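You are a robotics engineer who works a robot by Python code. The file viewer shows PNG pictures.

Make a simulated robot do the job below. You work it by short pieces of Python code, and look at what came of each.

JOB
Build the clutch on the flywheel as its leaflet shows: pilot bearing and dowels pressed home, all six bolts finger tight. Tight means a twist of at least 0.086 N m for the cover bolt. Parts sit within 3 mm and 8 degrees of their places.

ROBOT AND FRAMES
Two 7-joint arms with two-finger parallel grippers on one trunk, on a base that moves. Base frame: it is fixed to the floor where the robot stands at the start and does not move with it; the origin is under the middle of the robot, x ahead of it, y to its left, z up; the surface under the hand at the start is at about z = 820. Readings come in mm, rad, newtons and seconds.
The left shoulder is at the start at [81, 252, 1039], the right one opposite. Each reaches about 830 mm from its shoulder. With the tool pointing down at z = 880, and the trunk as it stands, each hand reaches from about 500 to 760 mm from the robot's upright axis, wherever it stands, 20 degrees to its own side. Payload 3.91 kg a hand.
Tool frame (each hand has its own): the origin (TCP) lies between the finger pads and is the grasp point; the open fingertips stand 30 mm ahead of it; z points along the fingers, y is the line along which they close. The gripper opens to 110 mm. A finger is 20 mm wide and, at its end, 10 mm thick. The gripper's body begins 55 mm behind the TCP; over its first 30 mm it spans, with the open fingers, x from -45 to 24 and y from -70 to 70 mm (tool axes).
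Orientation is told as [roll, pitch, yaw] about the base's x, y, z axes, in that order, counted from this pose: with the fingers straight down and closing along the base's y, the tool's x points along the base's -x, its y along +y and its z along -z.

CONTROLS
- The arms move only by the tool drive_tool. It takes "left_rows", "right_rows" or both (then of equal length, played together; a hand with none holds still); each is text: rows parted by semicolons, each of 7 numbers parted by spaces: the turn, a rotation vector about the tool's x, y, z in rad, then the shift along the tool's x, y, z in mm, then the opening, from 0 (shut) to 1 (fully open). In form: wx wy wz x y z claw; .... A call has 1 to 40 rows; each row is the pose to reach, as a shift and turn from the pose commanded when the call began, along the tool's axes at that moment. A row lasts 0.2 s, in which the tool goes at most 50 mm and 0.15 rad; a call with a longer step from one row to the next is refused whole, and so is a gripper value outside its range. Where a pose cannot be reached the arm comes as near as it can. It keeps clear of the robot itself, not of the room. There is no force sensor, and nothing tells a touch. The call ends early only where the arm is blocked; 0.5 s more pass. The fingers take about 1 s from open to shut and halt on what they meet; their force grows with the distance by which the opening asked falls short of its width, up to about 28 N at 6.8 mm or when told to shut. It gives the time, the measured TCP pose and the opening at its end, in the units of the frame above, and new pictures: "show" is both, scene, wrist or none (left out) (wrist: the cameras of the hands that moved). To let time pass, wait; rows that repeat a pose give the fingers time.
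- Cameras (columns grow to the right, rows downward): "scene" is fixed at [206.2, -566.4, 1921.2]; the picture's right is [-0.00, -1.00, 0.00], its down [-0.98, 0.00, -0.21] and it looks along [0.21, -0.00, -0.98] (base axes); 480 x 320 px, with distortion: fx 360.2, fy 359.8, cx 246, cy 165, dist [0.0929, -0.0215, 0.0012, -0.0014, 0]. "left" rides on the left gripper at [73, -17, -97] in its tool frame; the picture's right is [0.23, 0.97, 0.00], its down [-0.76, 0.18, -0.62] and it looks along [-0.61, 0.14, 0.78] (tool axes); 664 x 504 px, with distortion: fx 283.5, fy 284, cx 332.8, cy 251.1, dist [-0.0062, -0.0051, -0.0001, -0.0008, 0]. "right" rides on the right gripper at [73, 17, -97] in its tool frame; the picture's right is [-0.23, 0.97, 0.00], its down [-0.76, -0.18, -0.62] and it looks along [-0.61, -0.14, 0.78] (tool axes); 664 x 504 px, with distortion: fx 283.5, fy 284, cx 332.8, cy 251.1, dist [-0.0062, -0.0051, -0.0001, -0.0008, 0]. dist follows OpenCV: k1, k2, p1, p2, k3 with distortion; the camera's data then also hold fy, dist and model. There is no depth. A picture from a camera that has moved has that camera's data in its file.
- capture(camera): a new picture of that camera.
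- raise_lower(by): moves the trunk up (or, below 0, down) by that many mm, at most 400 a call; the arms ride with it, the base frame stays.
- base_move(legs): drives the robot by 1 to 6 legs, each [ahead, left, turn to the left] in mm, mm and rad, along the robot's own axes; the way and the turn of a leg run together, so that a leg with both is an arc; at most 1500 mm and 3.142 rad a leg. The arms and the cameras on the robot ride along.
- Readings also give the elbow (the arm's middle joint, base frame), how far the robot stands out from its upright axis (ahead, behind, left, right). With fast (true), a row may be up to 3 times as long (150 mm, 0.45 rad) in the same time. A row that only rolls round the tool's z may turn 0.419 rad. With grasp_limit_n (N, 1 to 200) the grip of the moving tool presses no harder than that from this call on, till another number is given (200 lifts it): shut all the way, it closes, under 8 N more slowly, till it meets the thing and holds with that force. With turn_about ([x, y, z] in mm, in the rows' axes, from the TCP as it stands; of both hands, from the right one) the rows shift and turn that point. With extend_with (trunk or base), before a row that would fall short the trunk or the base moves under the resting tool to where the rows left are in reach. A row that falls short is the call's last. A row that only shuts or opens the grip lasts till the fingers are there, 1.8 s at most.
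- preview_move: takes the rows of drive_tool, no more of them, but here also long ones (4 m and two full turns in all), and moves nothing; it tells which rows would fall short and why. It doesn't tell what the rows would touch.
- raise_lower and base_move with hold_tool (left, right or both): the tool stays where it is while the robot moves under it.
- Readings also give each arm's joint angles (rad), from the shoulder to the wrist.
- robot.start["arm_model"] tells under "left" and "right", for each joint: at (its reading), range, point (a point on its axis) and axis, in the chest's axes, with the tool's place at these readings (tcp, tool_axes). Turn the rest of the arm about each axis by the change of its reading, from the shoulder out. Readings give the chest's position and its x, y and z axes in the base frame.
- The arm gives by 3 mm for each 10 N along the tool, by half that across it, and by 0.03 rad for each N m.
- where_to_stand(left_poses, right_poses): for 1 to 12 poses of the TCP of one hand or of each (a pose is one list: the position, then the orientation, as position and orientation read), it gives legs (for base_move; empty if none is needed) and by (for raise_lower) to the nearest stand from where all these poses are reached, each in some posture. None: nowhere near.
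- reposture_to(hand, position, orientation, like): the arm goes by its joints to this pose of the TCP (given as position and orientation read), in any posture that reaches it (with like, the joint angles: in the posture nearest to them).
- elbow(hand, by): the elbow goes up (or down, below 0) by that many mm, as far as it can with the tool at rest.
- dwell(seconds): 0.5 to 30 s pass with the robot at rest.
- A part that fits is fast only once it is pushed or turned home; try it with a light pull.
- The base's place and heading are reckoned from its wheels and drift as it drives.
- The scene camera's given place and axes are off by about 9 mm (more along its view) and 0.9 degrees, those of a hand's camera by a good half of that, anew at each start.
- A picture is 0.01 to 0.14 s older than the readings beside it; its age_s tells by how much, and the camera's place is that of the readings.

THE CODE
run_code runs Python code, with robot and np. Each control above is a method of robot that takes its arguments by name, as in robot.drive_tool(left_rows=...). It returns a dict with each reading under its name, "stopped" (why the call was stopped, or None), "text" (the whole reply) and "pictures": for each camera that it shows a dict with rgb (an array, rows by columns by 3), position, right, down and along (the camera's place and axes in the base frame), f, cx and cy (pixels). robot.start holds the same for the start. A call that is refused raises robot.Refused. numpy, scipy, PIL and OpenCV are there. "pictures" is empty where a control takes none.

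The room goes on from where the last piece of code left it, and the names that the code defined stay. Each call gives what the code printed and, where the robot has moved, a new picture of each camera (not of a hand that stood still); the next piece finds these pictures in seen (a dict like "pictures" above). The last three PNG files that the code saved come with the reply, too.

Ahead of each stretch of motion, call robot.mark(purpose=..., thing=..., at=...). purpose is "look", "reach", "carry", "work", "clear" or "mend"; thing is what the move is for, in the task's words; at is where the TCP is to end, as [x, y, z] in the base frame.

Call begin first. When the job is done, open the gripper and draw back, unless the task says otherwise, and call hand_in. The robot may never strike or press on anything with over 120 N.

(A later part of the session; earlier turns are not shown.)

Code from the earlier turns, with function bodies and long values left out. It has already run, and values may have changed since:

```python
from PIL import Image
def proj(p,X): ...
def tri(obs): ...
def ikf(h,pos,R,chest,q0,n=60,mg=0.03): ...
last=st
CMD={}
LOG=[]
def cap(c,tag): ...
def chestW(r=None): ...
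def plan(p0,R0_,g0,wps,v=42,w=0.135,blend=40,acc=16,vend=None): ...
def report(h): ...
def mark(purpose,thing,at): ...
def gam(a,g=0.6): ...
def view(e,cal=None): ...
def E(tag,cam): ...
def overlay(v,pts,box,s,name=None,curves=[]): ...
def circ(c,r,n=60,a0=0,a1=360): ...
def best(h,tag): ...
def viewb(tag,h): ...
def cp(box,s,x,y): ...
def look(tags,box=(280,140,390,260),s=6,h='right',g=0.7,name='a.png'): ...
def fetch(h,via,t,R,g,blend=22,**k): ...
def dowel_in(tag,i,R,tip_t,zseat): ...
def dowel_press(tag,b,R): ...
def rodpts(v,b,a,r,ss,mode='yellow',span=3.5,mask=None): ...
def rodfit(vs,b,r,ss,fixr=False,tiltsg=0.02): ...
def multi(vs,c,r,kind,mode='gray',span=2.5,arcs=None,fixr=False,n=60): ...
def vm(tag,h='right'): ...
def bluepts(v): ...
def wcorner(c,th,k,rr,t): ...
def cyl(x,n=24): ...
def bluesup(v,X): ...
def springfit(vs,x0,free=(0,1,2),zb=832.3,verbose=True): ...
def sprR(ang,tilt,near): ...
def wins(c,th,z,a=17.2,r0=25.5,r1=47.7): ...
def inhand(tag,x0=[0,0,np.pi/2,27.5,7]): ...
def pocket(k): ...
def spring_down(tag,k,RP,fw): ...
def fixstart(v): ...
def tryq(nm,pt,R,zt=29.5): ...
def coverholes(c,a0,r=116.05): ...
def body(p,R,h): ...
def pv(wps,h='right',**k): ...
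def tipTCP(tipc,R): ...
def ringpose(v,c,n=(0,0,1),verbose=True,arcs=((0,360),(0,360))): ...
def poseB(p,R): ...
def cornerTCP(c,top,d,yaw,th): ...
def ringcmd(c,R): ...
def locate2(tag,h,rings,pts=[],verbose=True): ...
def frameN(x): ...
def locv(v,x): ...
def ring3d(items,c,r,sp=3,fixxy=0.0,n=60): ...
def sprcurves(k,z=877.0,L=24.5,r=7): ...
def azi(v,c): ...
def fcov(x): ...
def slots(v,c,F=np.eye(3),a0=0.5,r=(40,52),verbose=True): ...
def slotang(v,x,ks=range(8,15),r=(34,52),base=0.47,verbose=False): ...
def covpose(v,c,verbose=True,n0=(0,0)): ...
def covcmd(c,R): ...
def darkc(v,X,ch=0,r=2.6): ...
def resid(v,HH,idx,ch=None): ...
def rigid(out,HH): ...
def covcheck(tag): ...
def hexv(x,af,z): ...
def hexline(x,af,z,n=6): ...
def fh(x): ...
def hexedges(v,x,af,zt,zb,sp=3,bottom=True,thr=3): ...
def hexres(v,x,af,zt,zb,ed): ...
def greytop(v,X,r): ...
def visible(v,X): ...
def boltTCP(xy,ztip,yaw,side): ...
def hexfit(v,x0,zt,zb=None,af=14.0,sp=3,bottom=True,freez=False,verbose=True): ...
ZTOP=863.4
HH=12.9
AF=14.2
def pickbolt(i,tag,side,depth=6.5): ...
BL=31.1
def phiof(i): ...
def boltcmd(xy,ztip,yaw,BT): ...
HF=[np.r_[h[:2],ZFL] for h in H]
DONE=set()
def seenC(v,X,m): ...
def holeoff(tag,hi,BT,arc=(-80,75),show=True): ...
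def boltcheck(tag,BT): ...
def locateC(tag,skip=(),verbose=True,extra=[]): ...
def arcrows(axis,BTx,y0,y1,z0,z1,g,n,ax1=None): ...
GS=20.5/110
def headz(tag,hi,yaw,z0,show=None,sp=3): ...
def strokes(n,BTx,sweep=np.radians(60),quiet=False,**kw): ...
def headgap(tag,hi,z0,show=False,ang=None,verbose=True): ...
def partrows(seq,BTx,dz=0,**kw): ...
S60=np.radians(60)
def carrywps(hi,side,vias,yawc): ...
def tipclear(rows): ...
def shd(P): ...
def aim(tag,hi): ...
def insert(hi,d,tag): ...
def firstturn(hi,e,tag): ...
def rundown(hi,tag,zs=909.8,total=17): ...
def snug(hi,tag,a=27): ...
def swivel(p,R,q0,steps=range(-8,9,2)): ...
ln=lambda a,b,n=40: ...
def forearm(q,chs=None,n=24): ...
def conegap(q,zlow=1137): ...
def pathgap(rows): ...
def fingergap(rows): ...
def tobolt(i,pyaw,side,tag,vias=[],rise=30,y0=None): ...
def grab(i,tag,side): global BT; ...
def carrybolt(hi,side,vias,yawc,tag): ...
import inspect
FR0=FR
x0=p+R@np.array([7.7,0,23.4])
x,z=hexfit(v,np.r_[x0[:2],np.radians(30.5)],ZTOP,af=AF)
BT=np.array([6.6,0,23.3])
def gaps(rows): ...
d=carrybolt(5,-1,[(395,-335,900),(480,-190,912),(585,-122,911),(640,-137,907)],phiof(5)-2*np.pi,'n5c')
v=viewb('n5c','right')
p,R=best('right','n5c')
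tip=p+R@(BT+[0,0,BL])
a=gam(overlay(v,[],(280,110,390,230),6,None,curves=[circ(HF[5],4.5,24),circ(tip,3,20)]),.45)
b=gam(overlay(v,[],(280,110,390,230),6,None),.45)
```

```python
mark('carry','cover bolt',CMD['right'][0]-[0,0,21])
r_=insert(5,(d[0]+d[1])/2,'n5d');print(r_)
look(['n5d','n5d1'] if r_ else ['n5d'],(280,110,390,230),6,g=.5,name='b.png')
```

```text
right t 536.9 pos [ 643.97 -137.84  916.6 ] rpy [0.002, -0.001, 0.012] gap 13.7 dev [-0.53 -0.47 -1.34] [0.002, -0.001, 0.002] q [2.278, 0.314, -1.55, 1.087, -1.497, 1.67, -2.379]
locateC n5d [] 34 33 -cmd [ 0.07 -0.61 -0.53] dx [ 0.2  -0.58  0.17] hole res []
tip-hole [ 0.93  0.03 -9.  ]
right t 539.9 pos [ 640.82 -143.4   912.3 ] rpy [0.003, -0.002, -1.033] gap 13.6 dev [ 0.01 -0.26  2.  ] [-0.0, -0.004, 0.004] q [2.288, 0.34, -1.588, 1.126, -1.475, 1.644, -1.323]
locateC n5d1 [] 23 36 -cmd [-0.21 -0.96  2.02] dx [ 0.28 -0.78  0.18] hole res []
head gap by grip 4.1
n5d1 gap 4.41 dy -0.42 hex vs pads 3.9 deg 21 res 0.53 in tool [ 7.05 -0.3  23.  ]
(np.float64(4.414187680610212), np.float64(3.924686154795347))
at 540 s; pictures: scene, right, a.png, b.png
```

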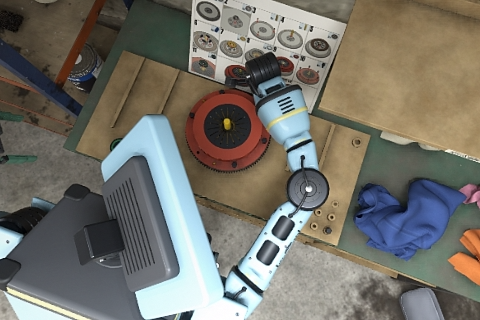

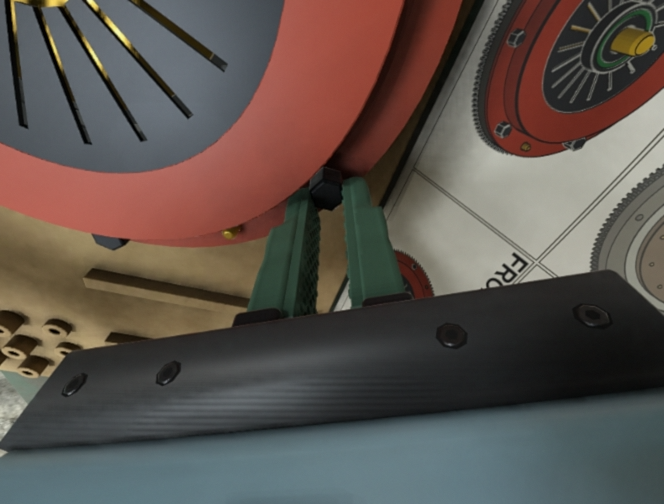

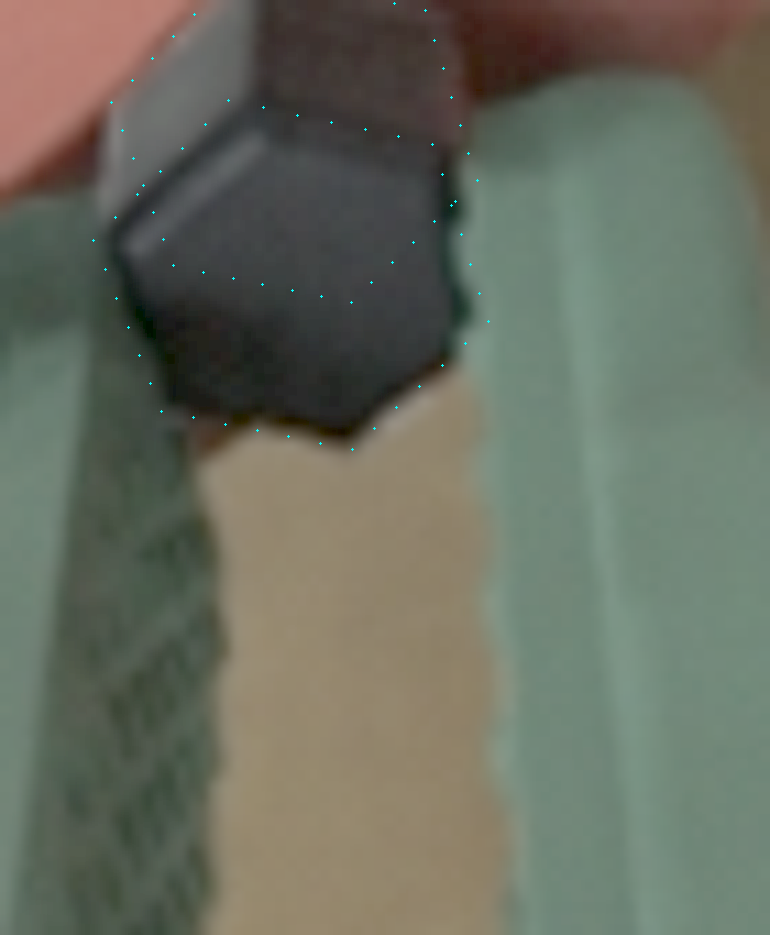

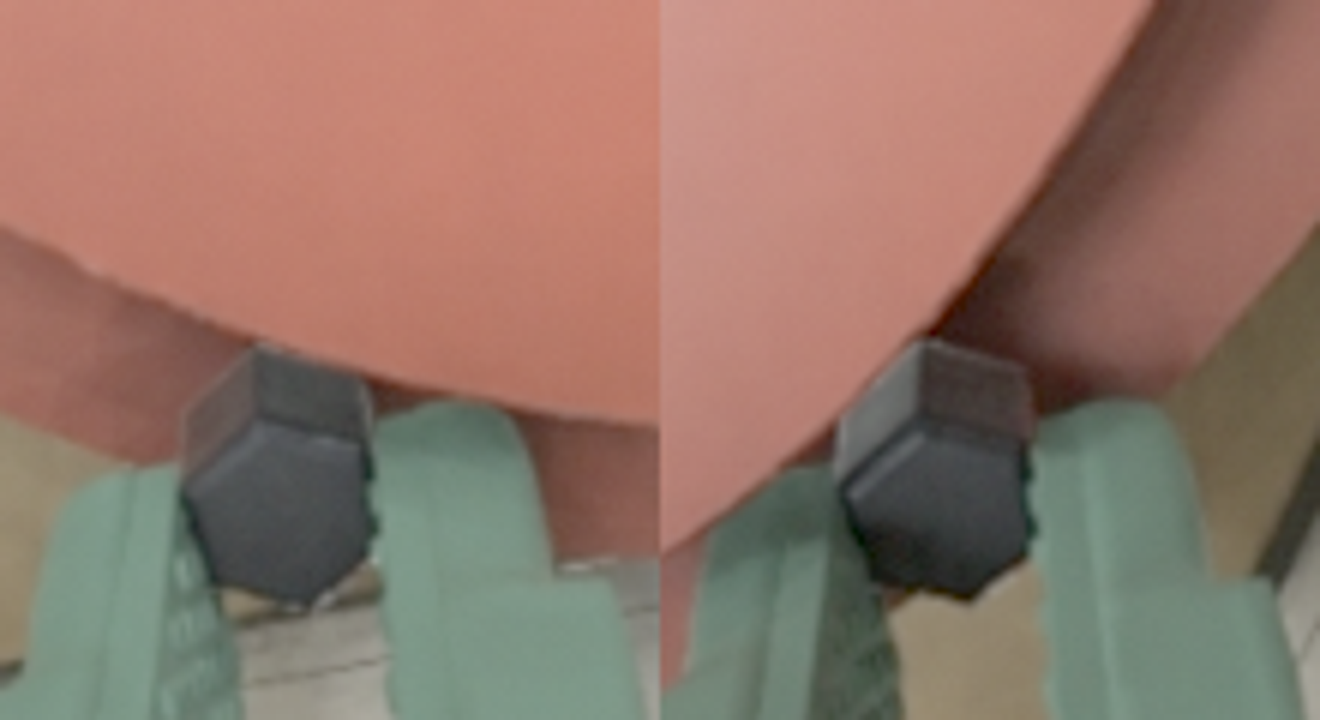

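```python
BT[0]=6.8;FR=FR0
mark('work','cover bolt',CMD['right'][0])
ok=rundown(5,'n5e');print(ok)
```

```text
4 strokes: finger gap 13.6 p-cmd [-0.02 -1.32 -0.86] n5e gap 3.88 dy -0.71 hex vs pads 6.7 deg 20 res 0.39 in tool [ 7.45 -0.58 20.14]
7 strokes: finger gap 13.6 p-cmd [-0.15 -0.99 -0.65] n5e gap 3.17 dy -0.44 hex vs pads 1.4 deg 20 res 0.16 in tool [ 7.1  -0.35 21.07]
10 strokes: finger gap 13.6 p-cmd [-0.51 -0.39 -0.92] n5e gap 2.61 dy -0.19 hex vs pads -0.1 deg 19 res 0.23 in tool [ 6.39 -0.12 21.36]
13 strokes: finger gap 13.6 p-cmd [ 0.02 -1.2  -0.53] n5e gap 1.89 dy -0.17 hex vs pads 3.6 deg 21 res 0.23 in tool [ 7.37 -0.15 22.46]
16 strokes: finger gap 13.6 p-cmd [-0.01 -0.92 -0.55] n5e gap 1.37 dy -0.05 hex vs pads 3.2 deg 20 res 0.24 in tool [ 7.09 -0.04 22.97]
18 strokes: finger gap 13.6 p-cmd [-0.19 -1.28 -1.15] n5e gap 1.04 dy -0.24 hex vs pads 5.3 deg 20 res 0.43 in tool [ 7.31  0.02 22.7 ]
True
at 595 s; pictures: scene, right, a.png
```

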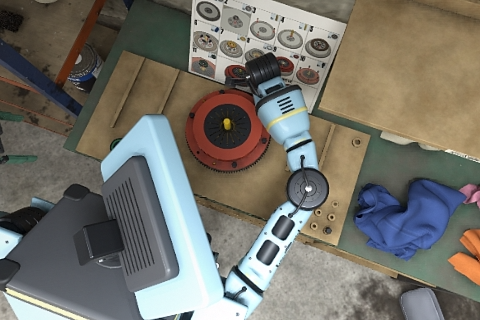

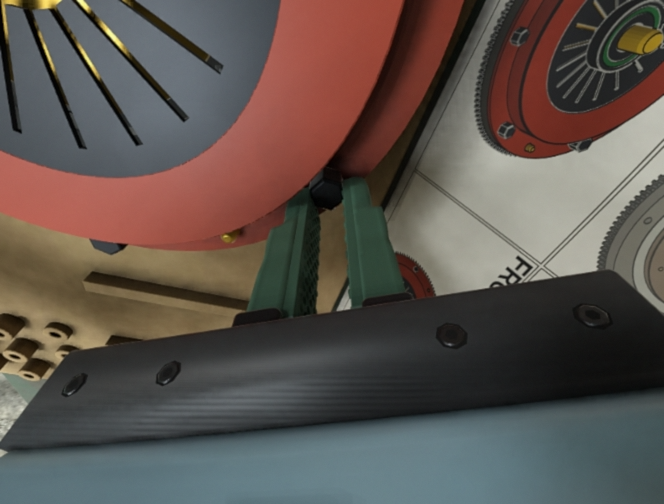

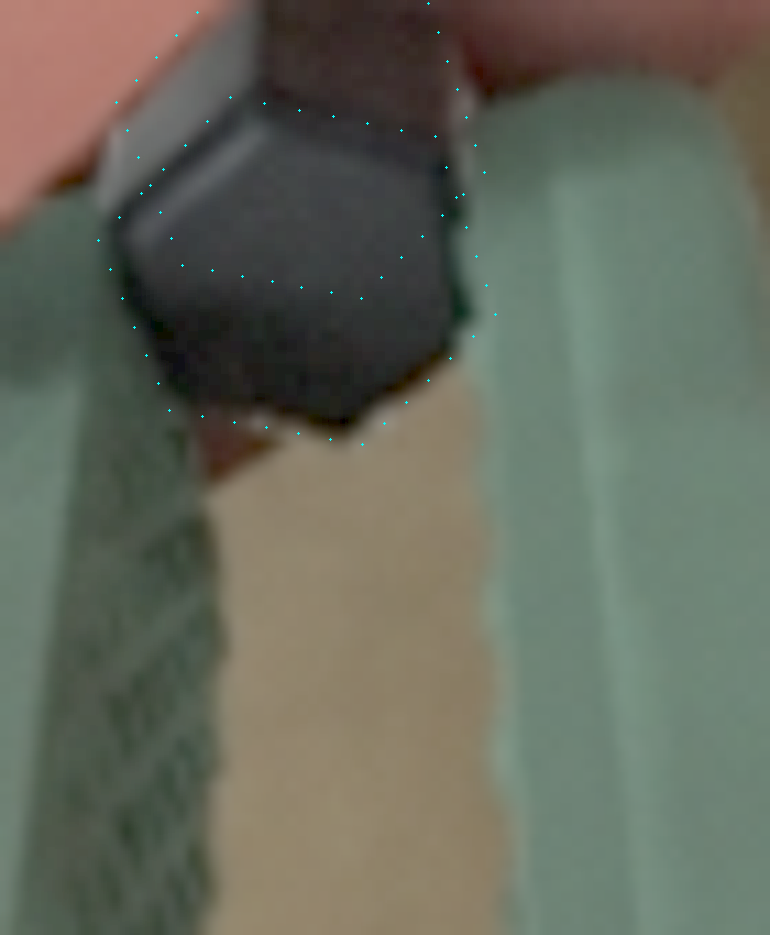

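```python
mark('work','cover bolt',CMD['right'][0])
g=snug(5,'n5f');print(g)
look(['n5e','n5f'],(295,150,365,225),9,g=.5,name='b.png')
```

```text
right t 598.4 pos [ 644.2  -140.75  907.6 ] rpy [-0.001, -0.002, -0.457] gap 14.3 dev [ 0.77 -0.44 -1.6 ] [-0.002, -0.001, 0.004] q [2.26, 0.323, -1.557, 1.1, -1.51, 1.655, -1.906]
locateC n5f [] 32 29 -cmd [ 1.   -1.37 -1.01] dx [ 0.39 -0.57  0.31] hole res []
14.3
at 598 s; pictures: scene, right, b.png
```

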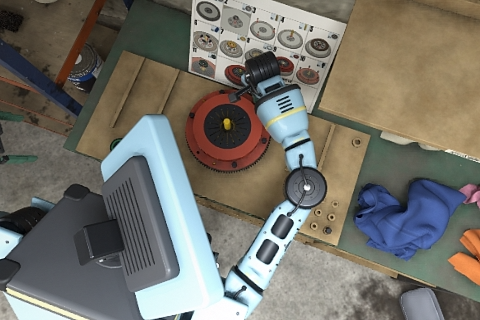

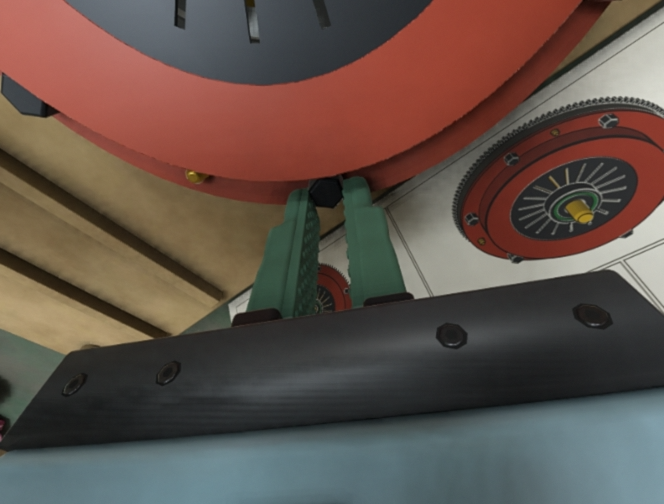

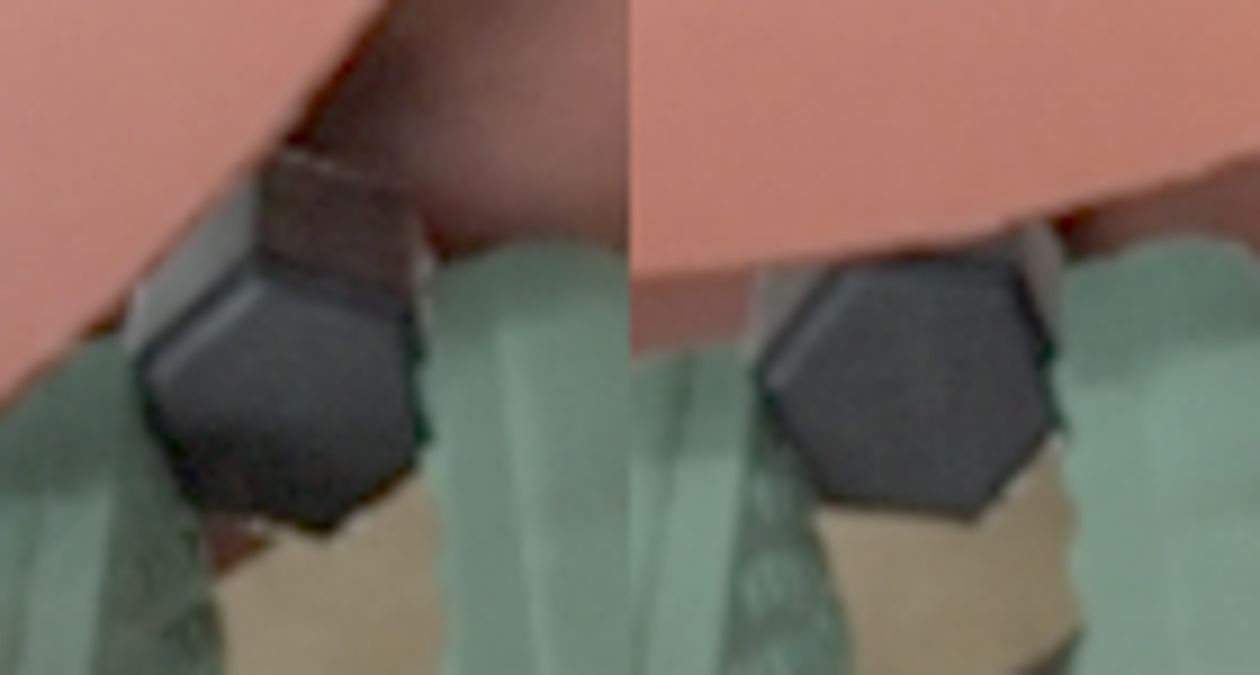

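```python
DONE.add(5)
ok=tobolt(5,0.5,1,'n6a',vias=[(585,-135,941),(480,-225,940)],rise=33);print(ok)
```

```text
16 every row is in reach shelf gap 15 fingers to tool, drum [41.   6.6]
right t 602.8 pos [ 346.94 -461.45  906.5 ] rpy [0.003, 0.003, 0.002] gap 24.0 dev [-1.06 -0.78  0.1 ] [0.003, 0.003, -0.007] q [2.276, 1.682, -1.456, 2.21, -1.442, 1.758, -2.609]
True
at 603 s; pictures: scene, right
```

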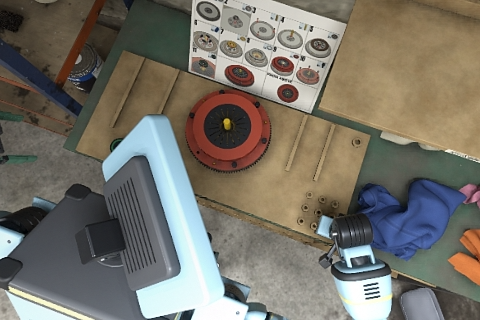

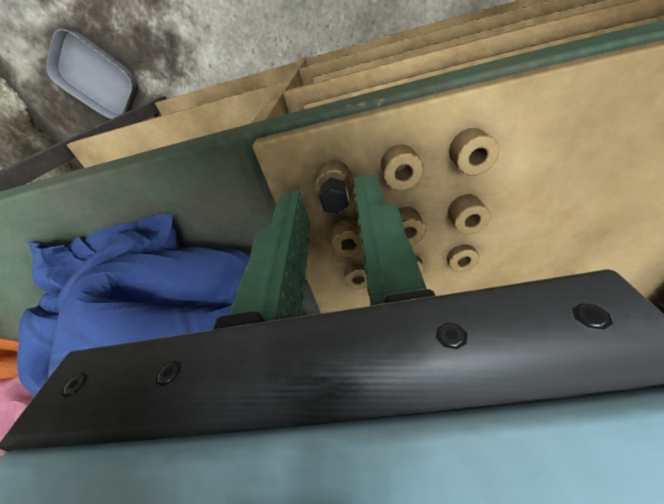

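```python
for t_ in('n5f','n6a'):
    r=E(t_,'right')['r'];print({k:r[k] for k in r if 'chest' in k or k.startswith('left_pos') or 'left_elbow' in k or 'base' in k})
grab(5,'n6a',1);print(BT,last['right_finger_gap'])
```

```text
{'left_position': [473.3, 30.6, 989.2], 'left_elbow': [242.8, 289.5, 993.3], 'chest position': [127.5, -272.6, 1049.7], 'chest axes': [[0.7791, -0.2918, -0.5548], [0.3509, 0.9364, 0.0004], [0.5194, -0.195, 0.832]]}
{'left_position': [473.1, 31.2, 989.4], 'left_elbow': [245.4, 290.0, 988.8], 'chest position': [127.9, -272.9, 1043.4], 'chest axes': [[0.7765, -0.2909, -0.5589], [0.3508, 0.9364, 0.0], [0.5234, -0.1961, 0.8292]]}
hex [ 353.9  -461.07] ang 32.3 dz -0.00 24 res 0.17
to go [-0.4   0.01 19.81]
right t 604.1 pos [ 347.52 -461.02  886.5 ] rpy [0.004, 0.0, 0.015] gap 13.3 dev [-0.77 -0.35 -0.09] [0.004, 0.0, 0.006] q [2.234, 1.695, -1.485, 2.222, -1.48, 1.698, -2.625]
hex [ 354.69 -461.04] ang 34.3 dz -0.00 11 res 0.13
in tool [-7.32  0.06 22.58]
[-7.32  0.   22.58] 13.3
at 604 s; pictures: scene, right, a.png
```

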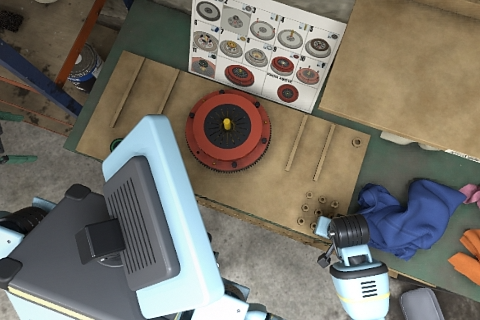

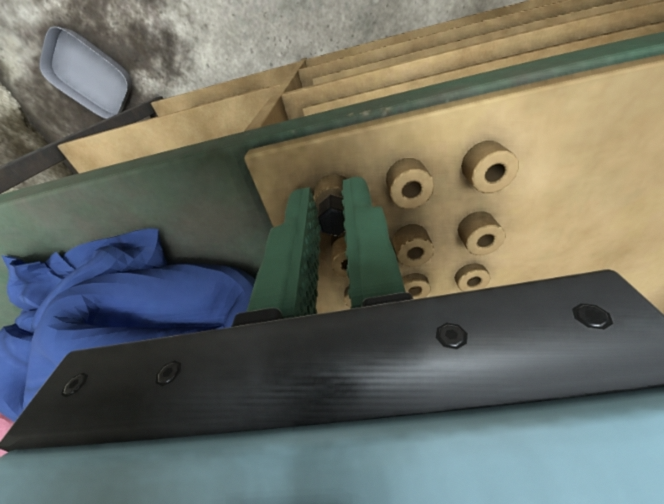

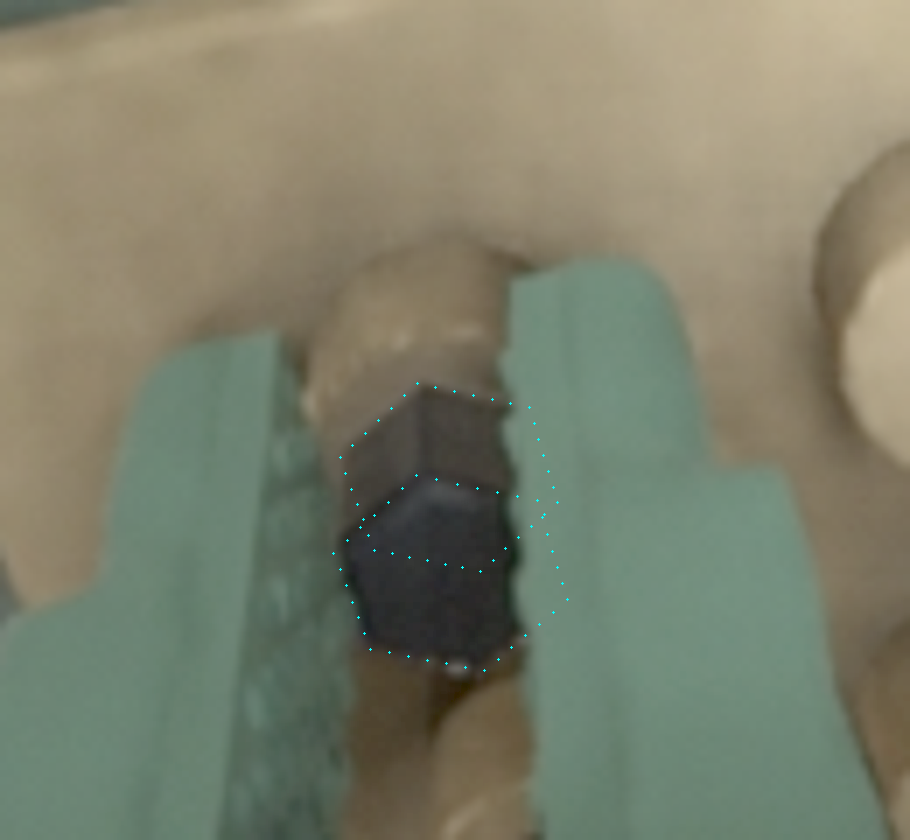

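```python
print(np.degrees(phiof(8)-np.pi))
d=carrybolt(8,1,[(362,-400,885),(395,-160,897),(424,-32,895)],phiof(8)-np.pi,'n6c')
```

```text
-29.425532728396583
15 every row is in reach tip clear [ 9.  5. 76. 10.] shelf gap 100 fingers [93.7  3. ]
right t 607.5 pos [429.02 -23.66 929.3 ] rpy [0.004, 0.0, 0.015] gap 13.3 dev [ 1.27  0.4  -1.38] [0.004, 0.0, 0.005] q [2.36, 0.314, -1.529, 1.883, -1.358, 1.606, -1.58]
locateC n6c [] 22 23 -cmd [ 0.93 -0.1  -0.96] dx [ 0.21 -0.08  0.29] hole res []
tip-hole by pose [0.89 0.1  4.03] by its edge [1.01 0.2  4.03] 20 0.05
at 608 s; pictures: scene, right, a.png
```

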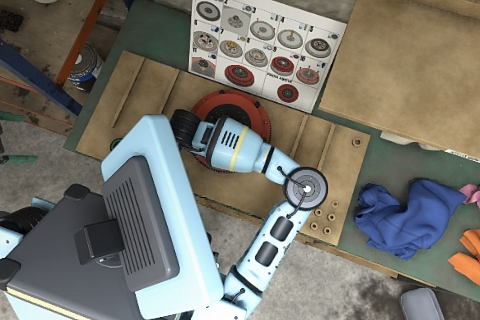

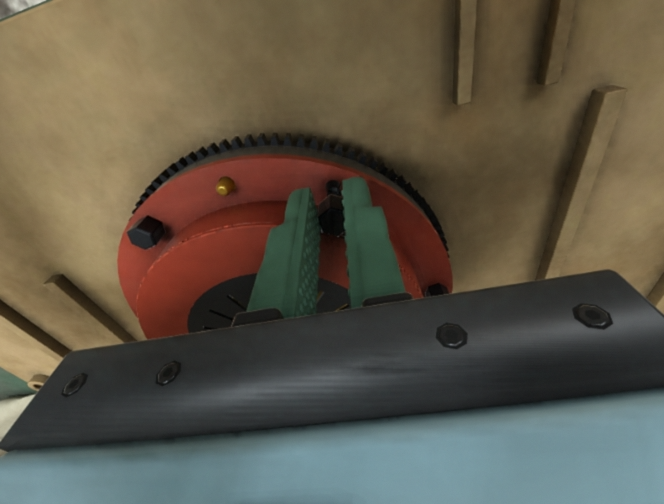

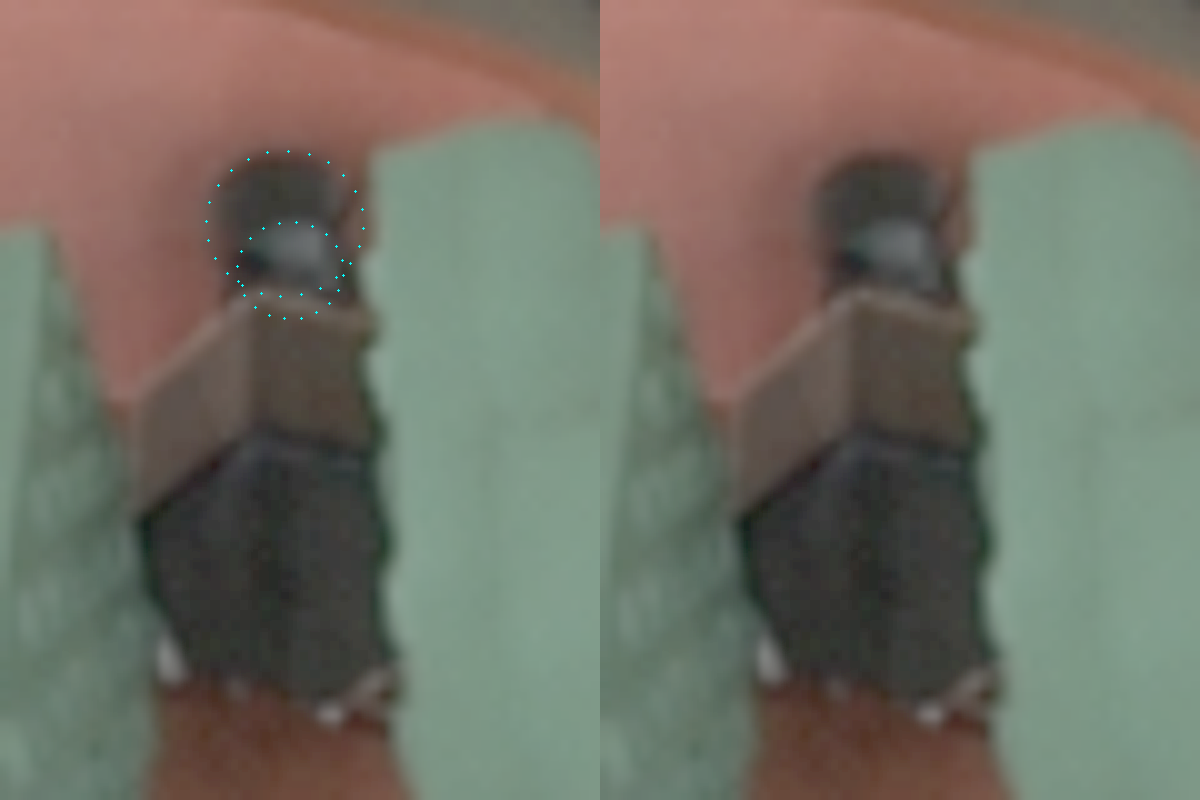

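```python
mark('carry','cover bolt',CMD['right'][0]-[0,0,21])
r_=insert(8,(d[0]+d[1])/2,'n6d');print(r_)
look(['n6d','n6d1'] if r_ else ['n6d'],(290,150,380,260),6,g=.5,name='b.png')
```

```text
right t 609.0 pos [425.82 -24.54 917.3 ] rpy [0.004, 0.0, 0.015] gap 13.3 dev [-1.17 -0.35 -0.85] [0.004, 0.0, 0.005] q [2.34, 0.319, -1.543, 1.902, -1.382, 1.59, -1.571]
locateC n6d [] 19 12 -cmd [-0.62 -0.34 -0.32] dx [ 0.51 -0.02  0.36] hole res []
tip-hole [-1.34 -0.2  -7.84]
right t 612.1 pos [431.63 -16.93 911.2 ] rpy [0.0, 0.003, -1.03] gap 13.3 dev [0.37 0.79 1.62] [0.003, 0.002, 0.007] q [2.393, 0.298, -1.618, 1.873, -1.353, 1.52, -0.548]
locateC n6d1 [] 18 18 -cmd [-0.47 -0.01  2.55] dx [ 0.32 -0.5   1.  ] hole res []
head gap by grip 4.6
n6d1 gap 4.82 dy -0.17 hex vs pads 3.1 deg 15 res 0.23 in tool [-7.65  0.24 22.39]
(np.float64(4.817314145045657), np.float64(3.1431928914489284))
at 612 s; pictures: scene, right, a.png, b.png
```

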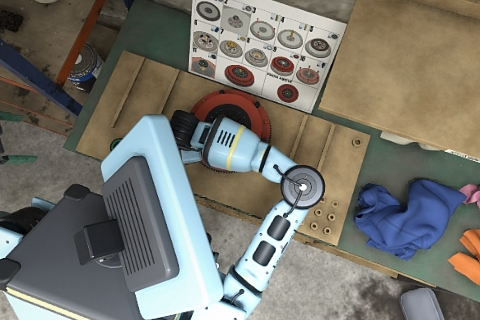

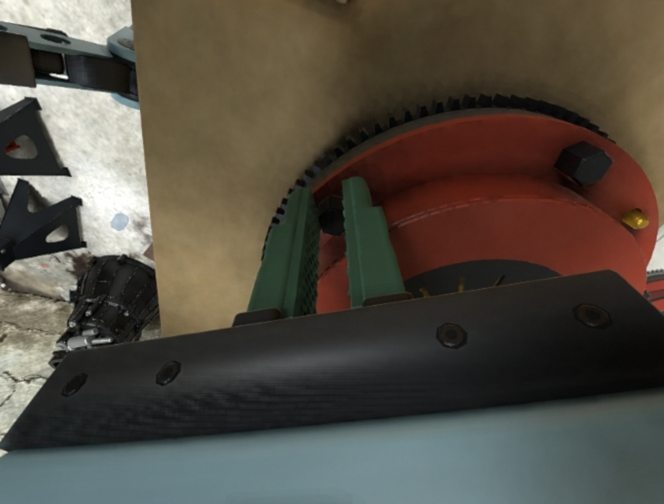

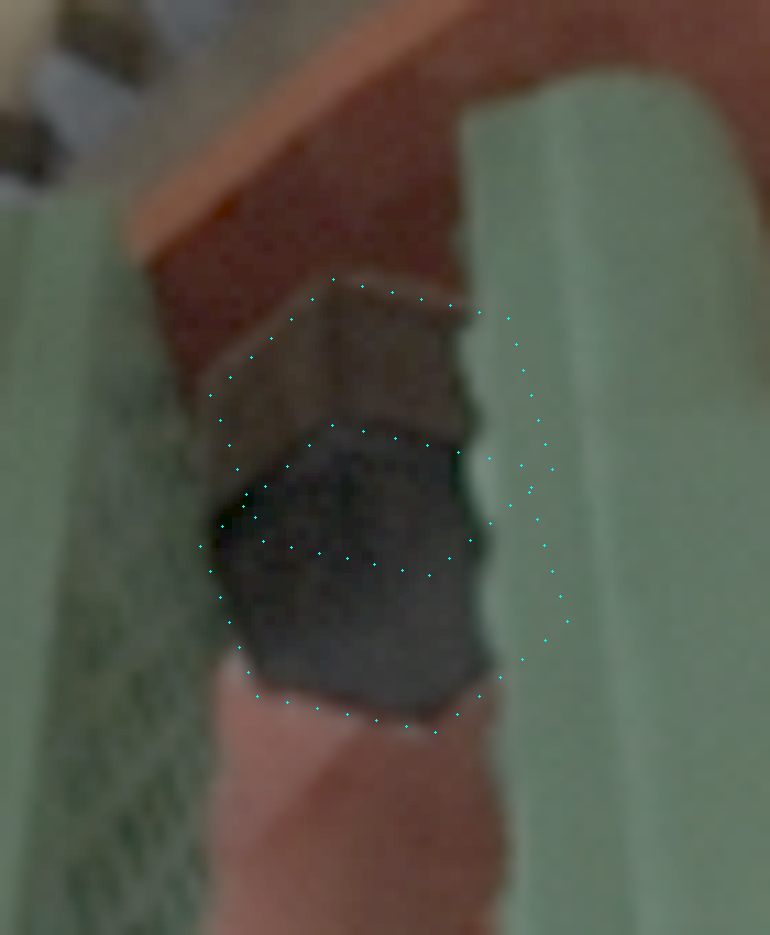

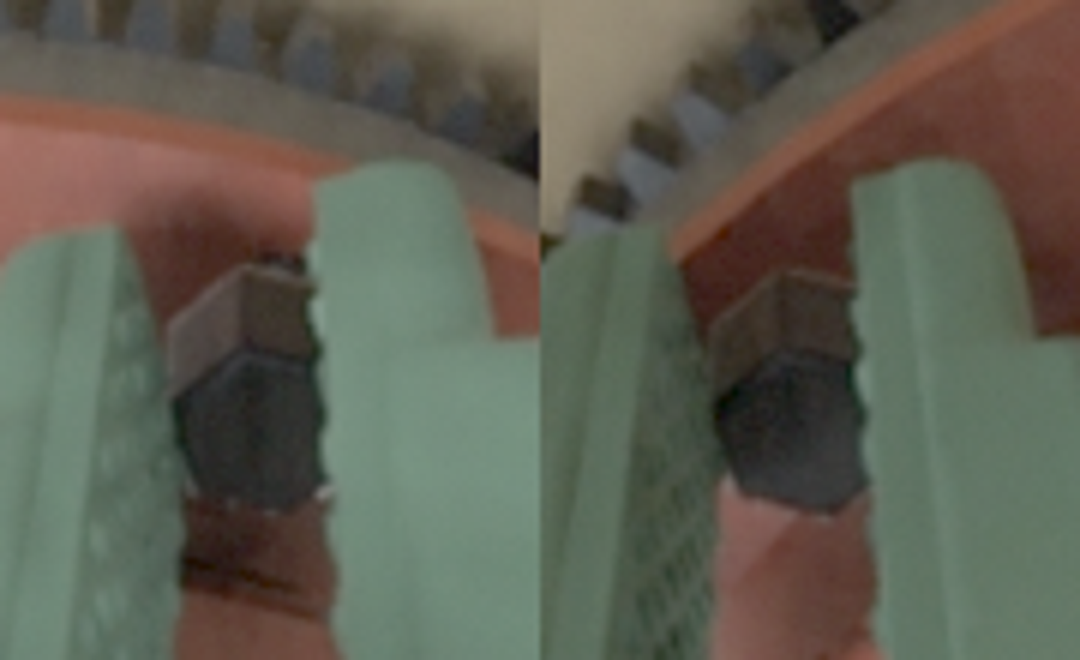

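```python
src=inspect.getsource(rundown).replace("g0=last['right_finger_gap']","g0=13.6").replace('def rundown','def rundown2');exec(src)
BT[0]=-7.0;FR=FR0
mark('work','cover bolt',CMD['right'][0])
ok=rundown2(8,'n6e');print(ok)
```

```text
4 strokes: finger gap 13.3 p-cmd [-0.21 -0.29 -0.18] n6e gap 4.41 dy -0.02 hex vs pads 2.8 deg 13 res 0.08 in tool [-7.24  0.33 20.3 ]
7 strokes: finger gap 13.3 p-cmd [ 0.31 -1.28  0.69] n6e gap 3.60 dy -0.18 hex vs pads 1.4 deg 15 res 0.22 in tool [-6.04  0.22 22.01]
10 strokes: finger gap 13.3 p-cmd [-0.29 -0.55  1.39] n6e gap 3.18 dy -0.25 hex vs pads 3.8 deg 15 res 0.22 in tool [-7.09  0.22 23.09]
13 strokes: finger gap 13.3 p-cmd [ 0.16 -0.79  0.11] n6e gap 2.92 dy 0.28 hex vs pads 6.4 deg 14 res 0.23 in tool [-6.62  0.53 22.09]
16 strokes: finger gap 13.3 p-cmd [-0.27 -0.6   0.58] n6e gap 1.99 dy -0.36 hex vs pads 3.4 deg 15 res 0.21 in tool [-6.9   0.3  23.51]
18 strokes: finger gap 13.3 p-cmd [-0.14 -0.73  2.  ] n6e gap 1.29 dy -0.42 hex vs pads 3.4 deg 15 res 0.17 in tool [-6.77  0.13 25.62]
True
at 668 s; pictures: scene, a.png
```

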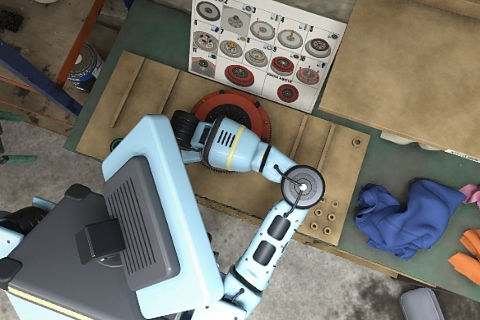

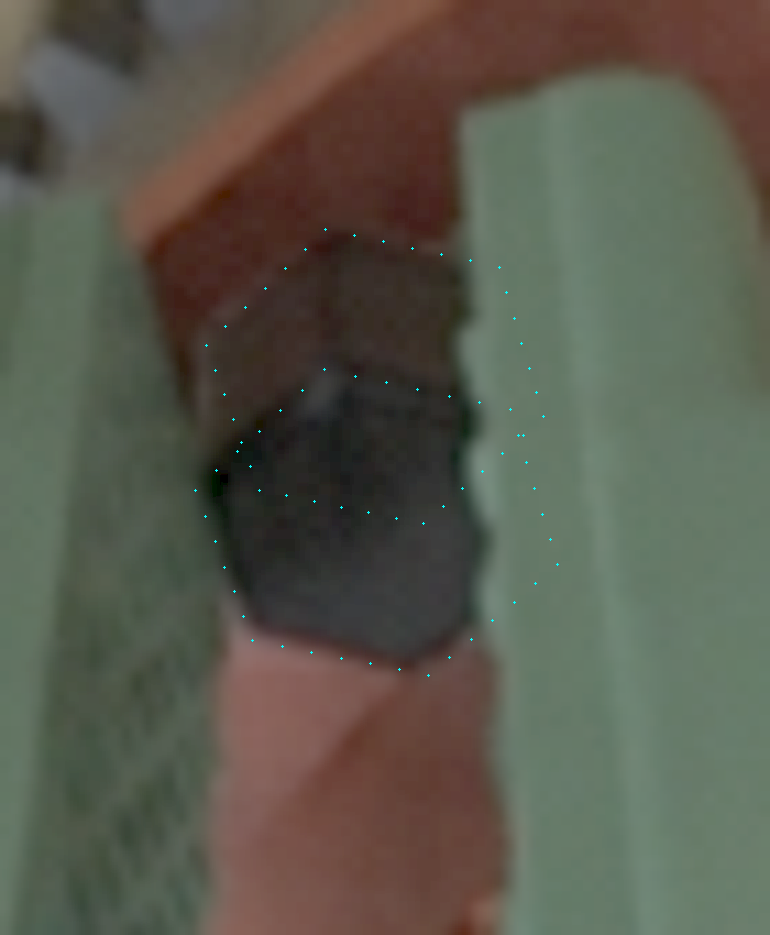

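```python
print(last['chest position'],last['right_position'])
mark('work','cover bolt',CMD['right'][0]-[0,0,2])
seq=[(0,GS,0)]+[(-S60*f_,GS,0) for f_ in FR[:-1]]+[(-S60,GS,-1.9),(-S60,0,-1.9)]+[(-S60+np.radians(27*f_),0,-1.9) for f_ in(0.3,0.6,0.83,1)]
r=partrows(seq,BT[0]);report('right');cap('right','n6f');locateC('n6f',skip=(8,))
look(['n6e','n6f'],(300,175,370,250),9,g=.5,name='b.png')
```

```text
[126.5, -272.5, 1044.5] [465.0, -412.9, 911.7]
right t 671.0 pos [426.98 -20.48 908.9 ] rpy [0.0, 0.005, -0.454] gap 14.2 dev [-1.57  0.15  1.  ] [0.002, 0.004, 0.007] q [2.349, 0.307, -1.578, 1.892, -1.381, 1.56, -1.105]
locateC n6f [] 10 0 -cmd [-1.7   0.18  1.16] dx [ 0.12 -0.05 -0.03] hole res []
at 671 s; pictures: scene, right, b.png
```

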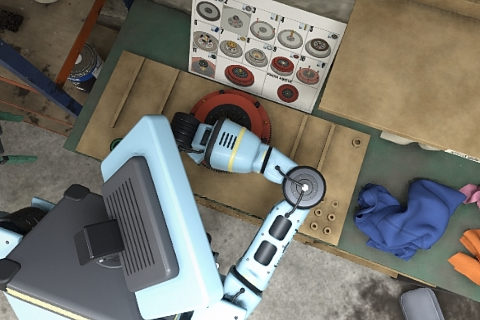

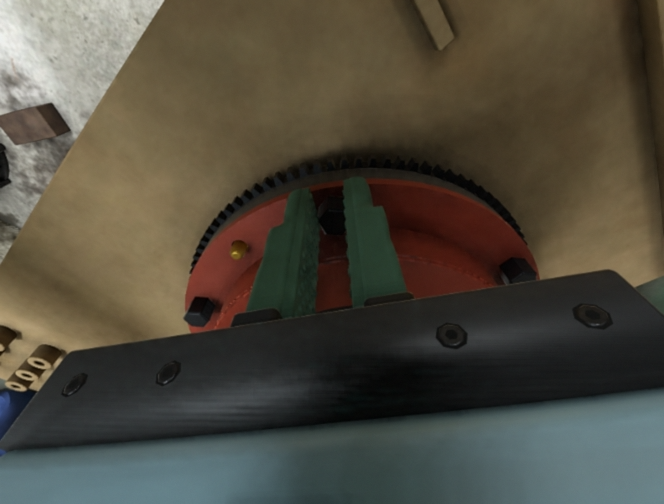

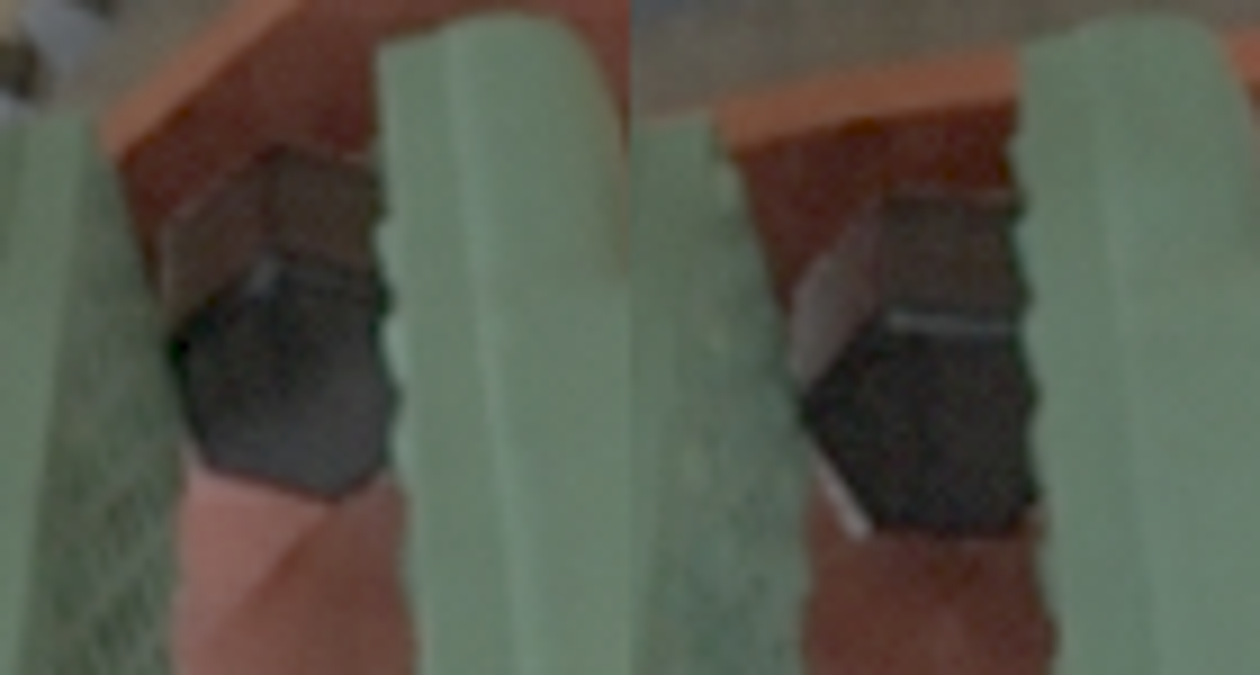

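```python
DONE.add(8)
```

```text
at 671 s; pictures: none, as the robot has not moved
```

```python
cap('left','rb0')
X0=np.array([372,213,842.]);ims=[]
for t_,h in [('g1','right'),('g2','right'),('r0','right'),('r1','left'),('q1','left'),('k1','left'),('rb0','left')]:
    try:
        v=view(t_,h);uv=proj(v,X0[None])[0];print(t_,uv.round(),np.round(v['position']) if 'position' in v else list(v.keys()))
        u0,v0=int(uv[0]),int(uv[1]);ims.append(gam(overlay(v,[X0],(u0-55,v0-55,u0+55,v0+55),3.5,None),.6))
    except Exception as ex: print(t_,ex)
while len(ims)%4: ims.append(np.zeros_like(ims[0]))
Image.fromarray(np.vstack([np.hstack(ims[i:i+4]) for i in range(0,len(ims),4)])).save('a.png')
```

```text
g1 string indices must be integers, not 'str'
g2 string indices must be integers, not 'str'
r0 string indices must be integers, not 'str'
r1 string indices must be integers, not 'str'
q1 string indices must be integers, not 'str'
k1 string indices must be integers, not 'str'
rb0 string indices must be integers, not 'str'
Traceback (most recent call last):
  File "code210", line 10, in <module>
    Image.fromarray(np.vstack([np.hstack(ims[i:i+4]) for i in range(0,len(ims),4)])).save('a.png')
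                    ~~~~~~~~~^^^^^^^^^^^^^^^^^^^^^^^^^^^^^^^^^^^^^^^^^^^^^^^^^^^^^^
ValueError: need at least one array to concatenate
at 671 s; pictures: none, as the robot has not moved
```

```python
ims=[]
for t_,h in [('g1','right'),('g2','right'),('r0','right'),('r1','left'),('q1','left'),('k1','left'),('rb0','left')]:
    try:
        v=viewb(t_,h);uv=proj(v,X0[None])[0];print(t_,uv.round(),np.round(v['position']))
        u0,v0=int(uv[0]),int(uv[1]);ims.append(gam(overlay(v,[X0],(u0-55,v0-55,u0+55,v0+55),3.5,None),.6))
    except Exception as ex: print(t_,ex)
while len(ims)%4: ims.append(np.zeros_like(ims[0]))
Image.fromarray(np.vstack([np.hstack(ims[i:i+4]) for i in range(0,len(ims),4)])).save('a.png')
Image.fromarray(E('rb0','left')['p']['rgb']).save('b.png')
# all logged hand pictures which see the bearing
for e in LOG:
    if e['cam']=='scene': continue
    try:
        v=view(e);dd=X0-v['position'];uv=proj(v,X0[None])[0]
        if dd@v['along']>0.45*np.linalg.norm(dd) and 10<uv[0]<654 and 10<uv[1]<300 and np.linalg.norm(dd)<420: print(e['tag'],e['cam'],uv.round(),round(np.linalg.norm(dd)),end=' | ')
    except Exception: pass
```

```text
g1 [603.   2.] [320. 120. 986.]
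g2 [669.  -3.] [321. 120. 957.]
r0 [669.  -3.] [321. 120. 957.]
r1 [262. 188.] [ 196.  466. 1042.]
q1 [262. 188.] [ 195.  466. 1042.]
k1 [262. 187.] [ 196.  467. 1043.]
rb0 [263. 189.] [ 194.  467. 1041.]
s left [247. 141.] 403 | g1 left [262. 188.] 368 | g2 left [262. 188.] 368 | r0 left [262. 188.] 368 | r1 left [262. 188.] 368 | r3 left [262. 188.] 368 | q1 left [262. 188.] 368 | q2 left [262. 188.] 368 | q3 left [262. 188.] 368 | q5 left [262. 188.] 368 | q7 left [261. 189.] 368 | q8 left [261. 189.] 368 | q9 left [262. 189.] 368 | q10 left [262. 187.] 368 | q11 left [262. 187.] 368 | k1 left [262. 187.] 368 | k3 left [261. 187.] 369 | k4 left [262. 187.] 369 | k5 left [262. 187.] 369 | k6 left [262. 187.] 368 | k7 left [262. 188.] 369 | k8 left [261. 188.] 369 | n1a left [262. 188.] 369 | n1m4 left [263. 189.] 368 | rb0 left [263. 189.] 368 |
at 671 s; pictures: a.png, b.png
```

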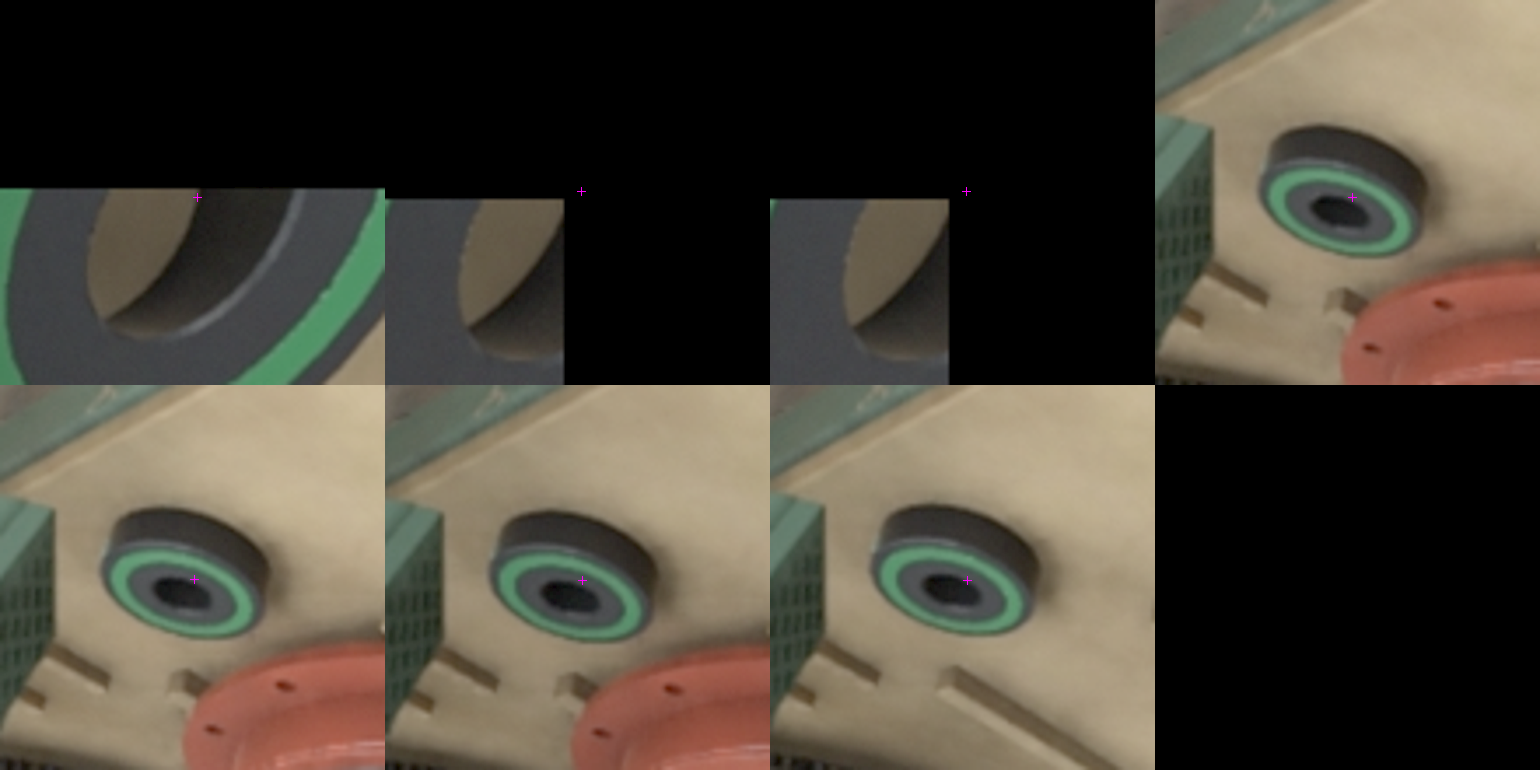

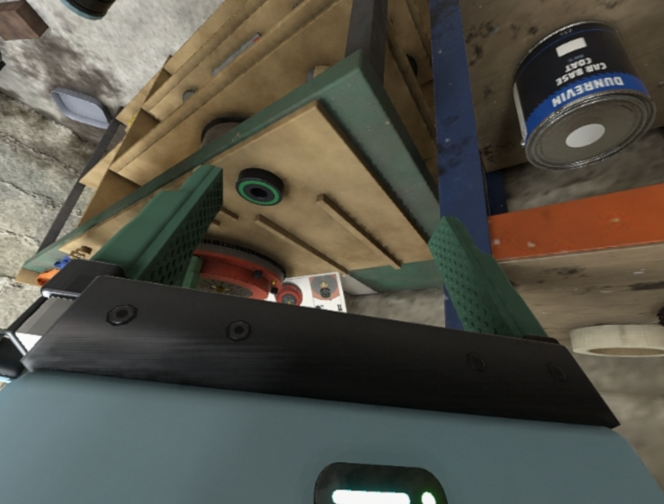

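```python
vg=viewb('g1','right');vg2=viewb('g2','right');vl=viewb('rb0','left');vl2=viewb('r1','left')
# rough: triangulate bore centre
X,e=tri([(vg,*cp((548,-53,0,0),3.5,197,225)),(vl,*cp((208,134,0,0),3.5,946-770,591-385))]);print(X,e)
a=gam(overlay(vg,[X],(500,0,664,120),6,None,curves=[circ(X,11,30),circ(X,19.5),circ(X,25.5),circ(X,28.5),circ(np.r_[X[:2],832.3],28.5),circ(np.r_[X[:2],832.3],11,30)]),.6)
b=gam(overlay(vl,[X],(225,158,300,218),12,None,curves=[circ(X,11,30),circ(X,19.5),circ(X,25.5),circ(X,28.5),circ(np.r_[X[:2],832.3],28.5)]),.6)
Image.fromarray(np.hstack([a,b])).save('a.png')
```

```text
[371.15 208.53 847.44] [np.float64(1.970344360156903), np.float64(1.9703443601569828)]
at 671 s; pictures: a.png
```

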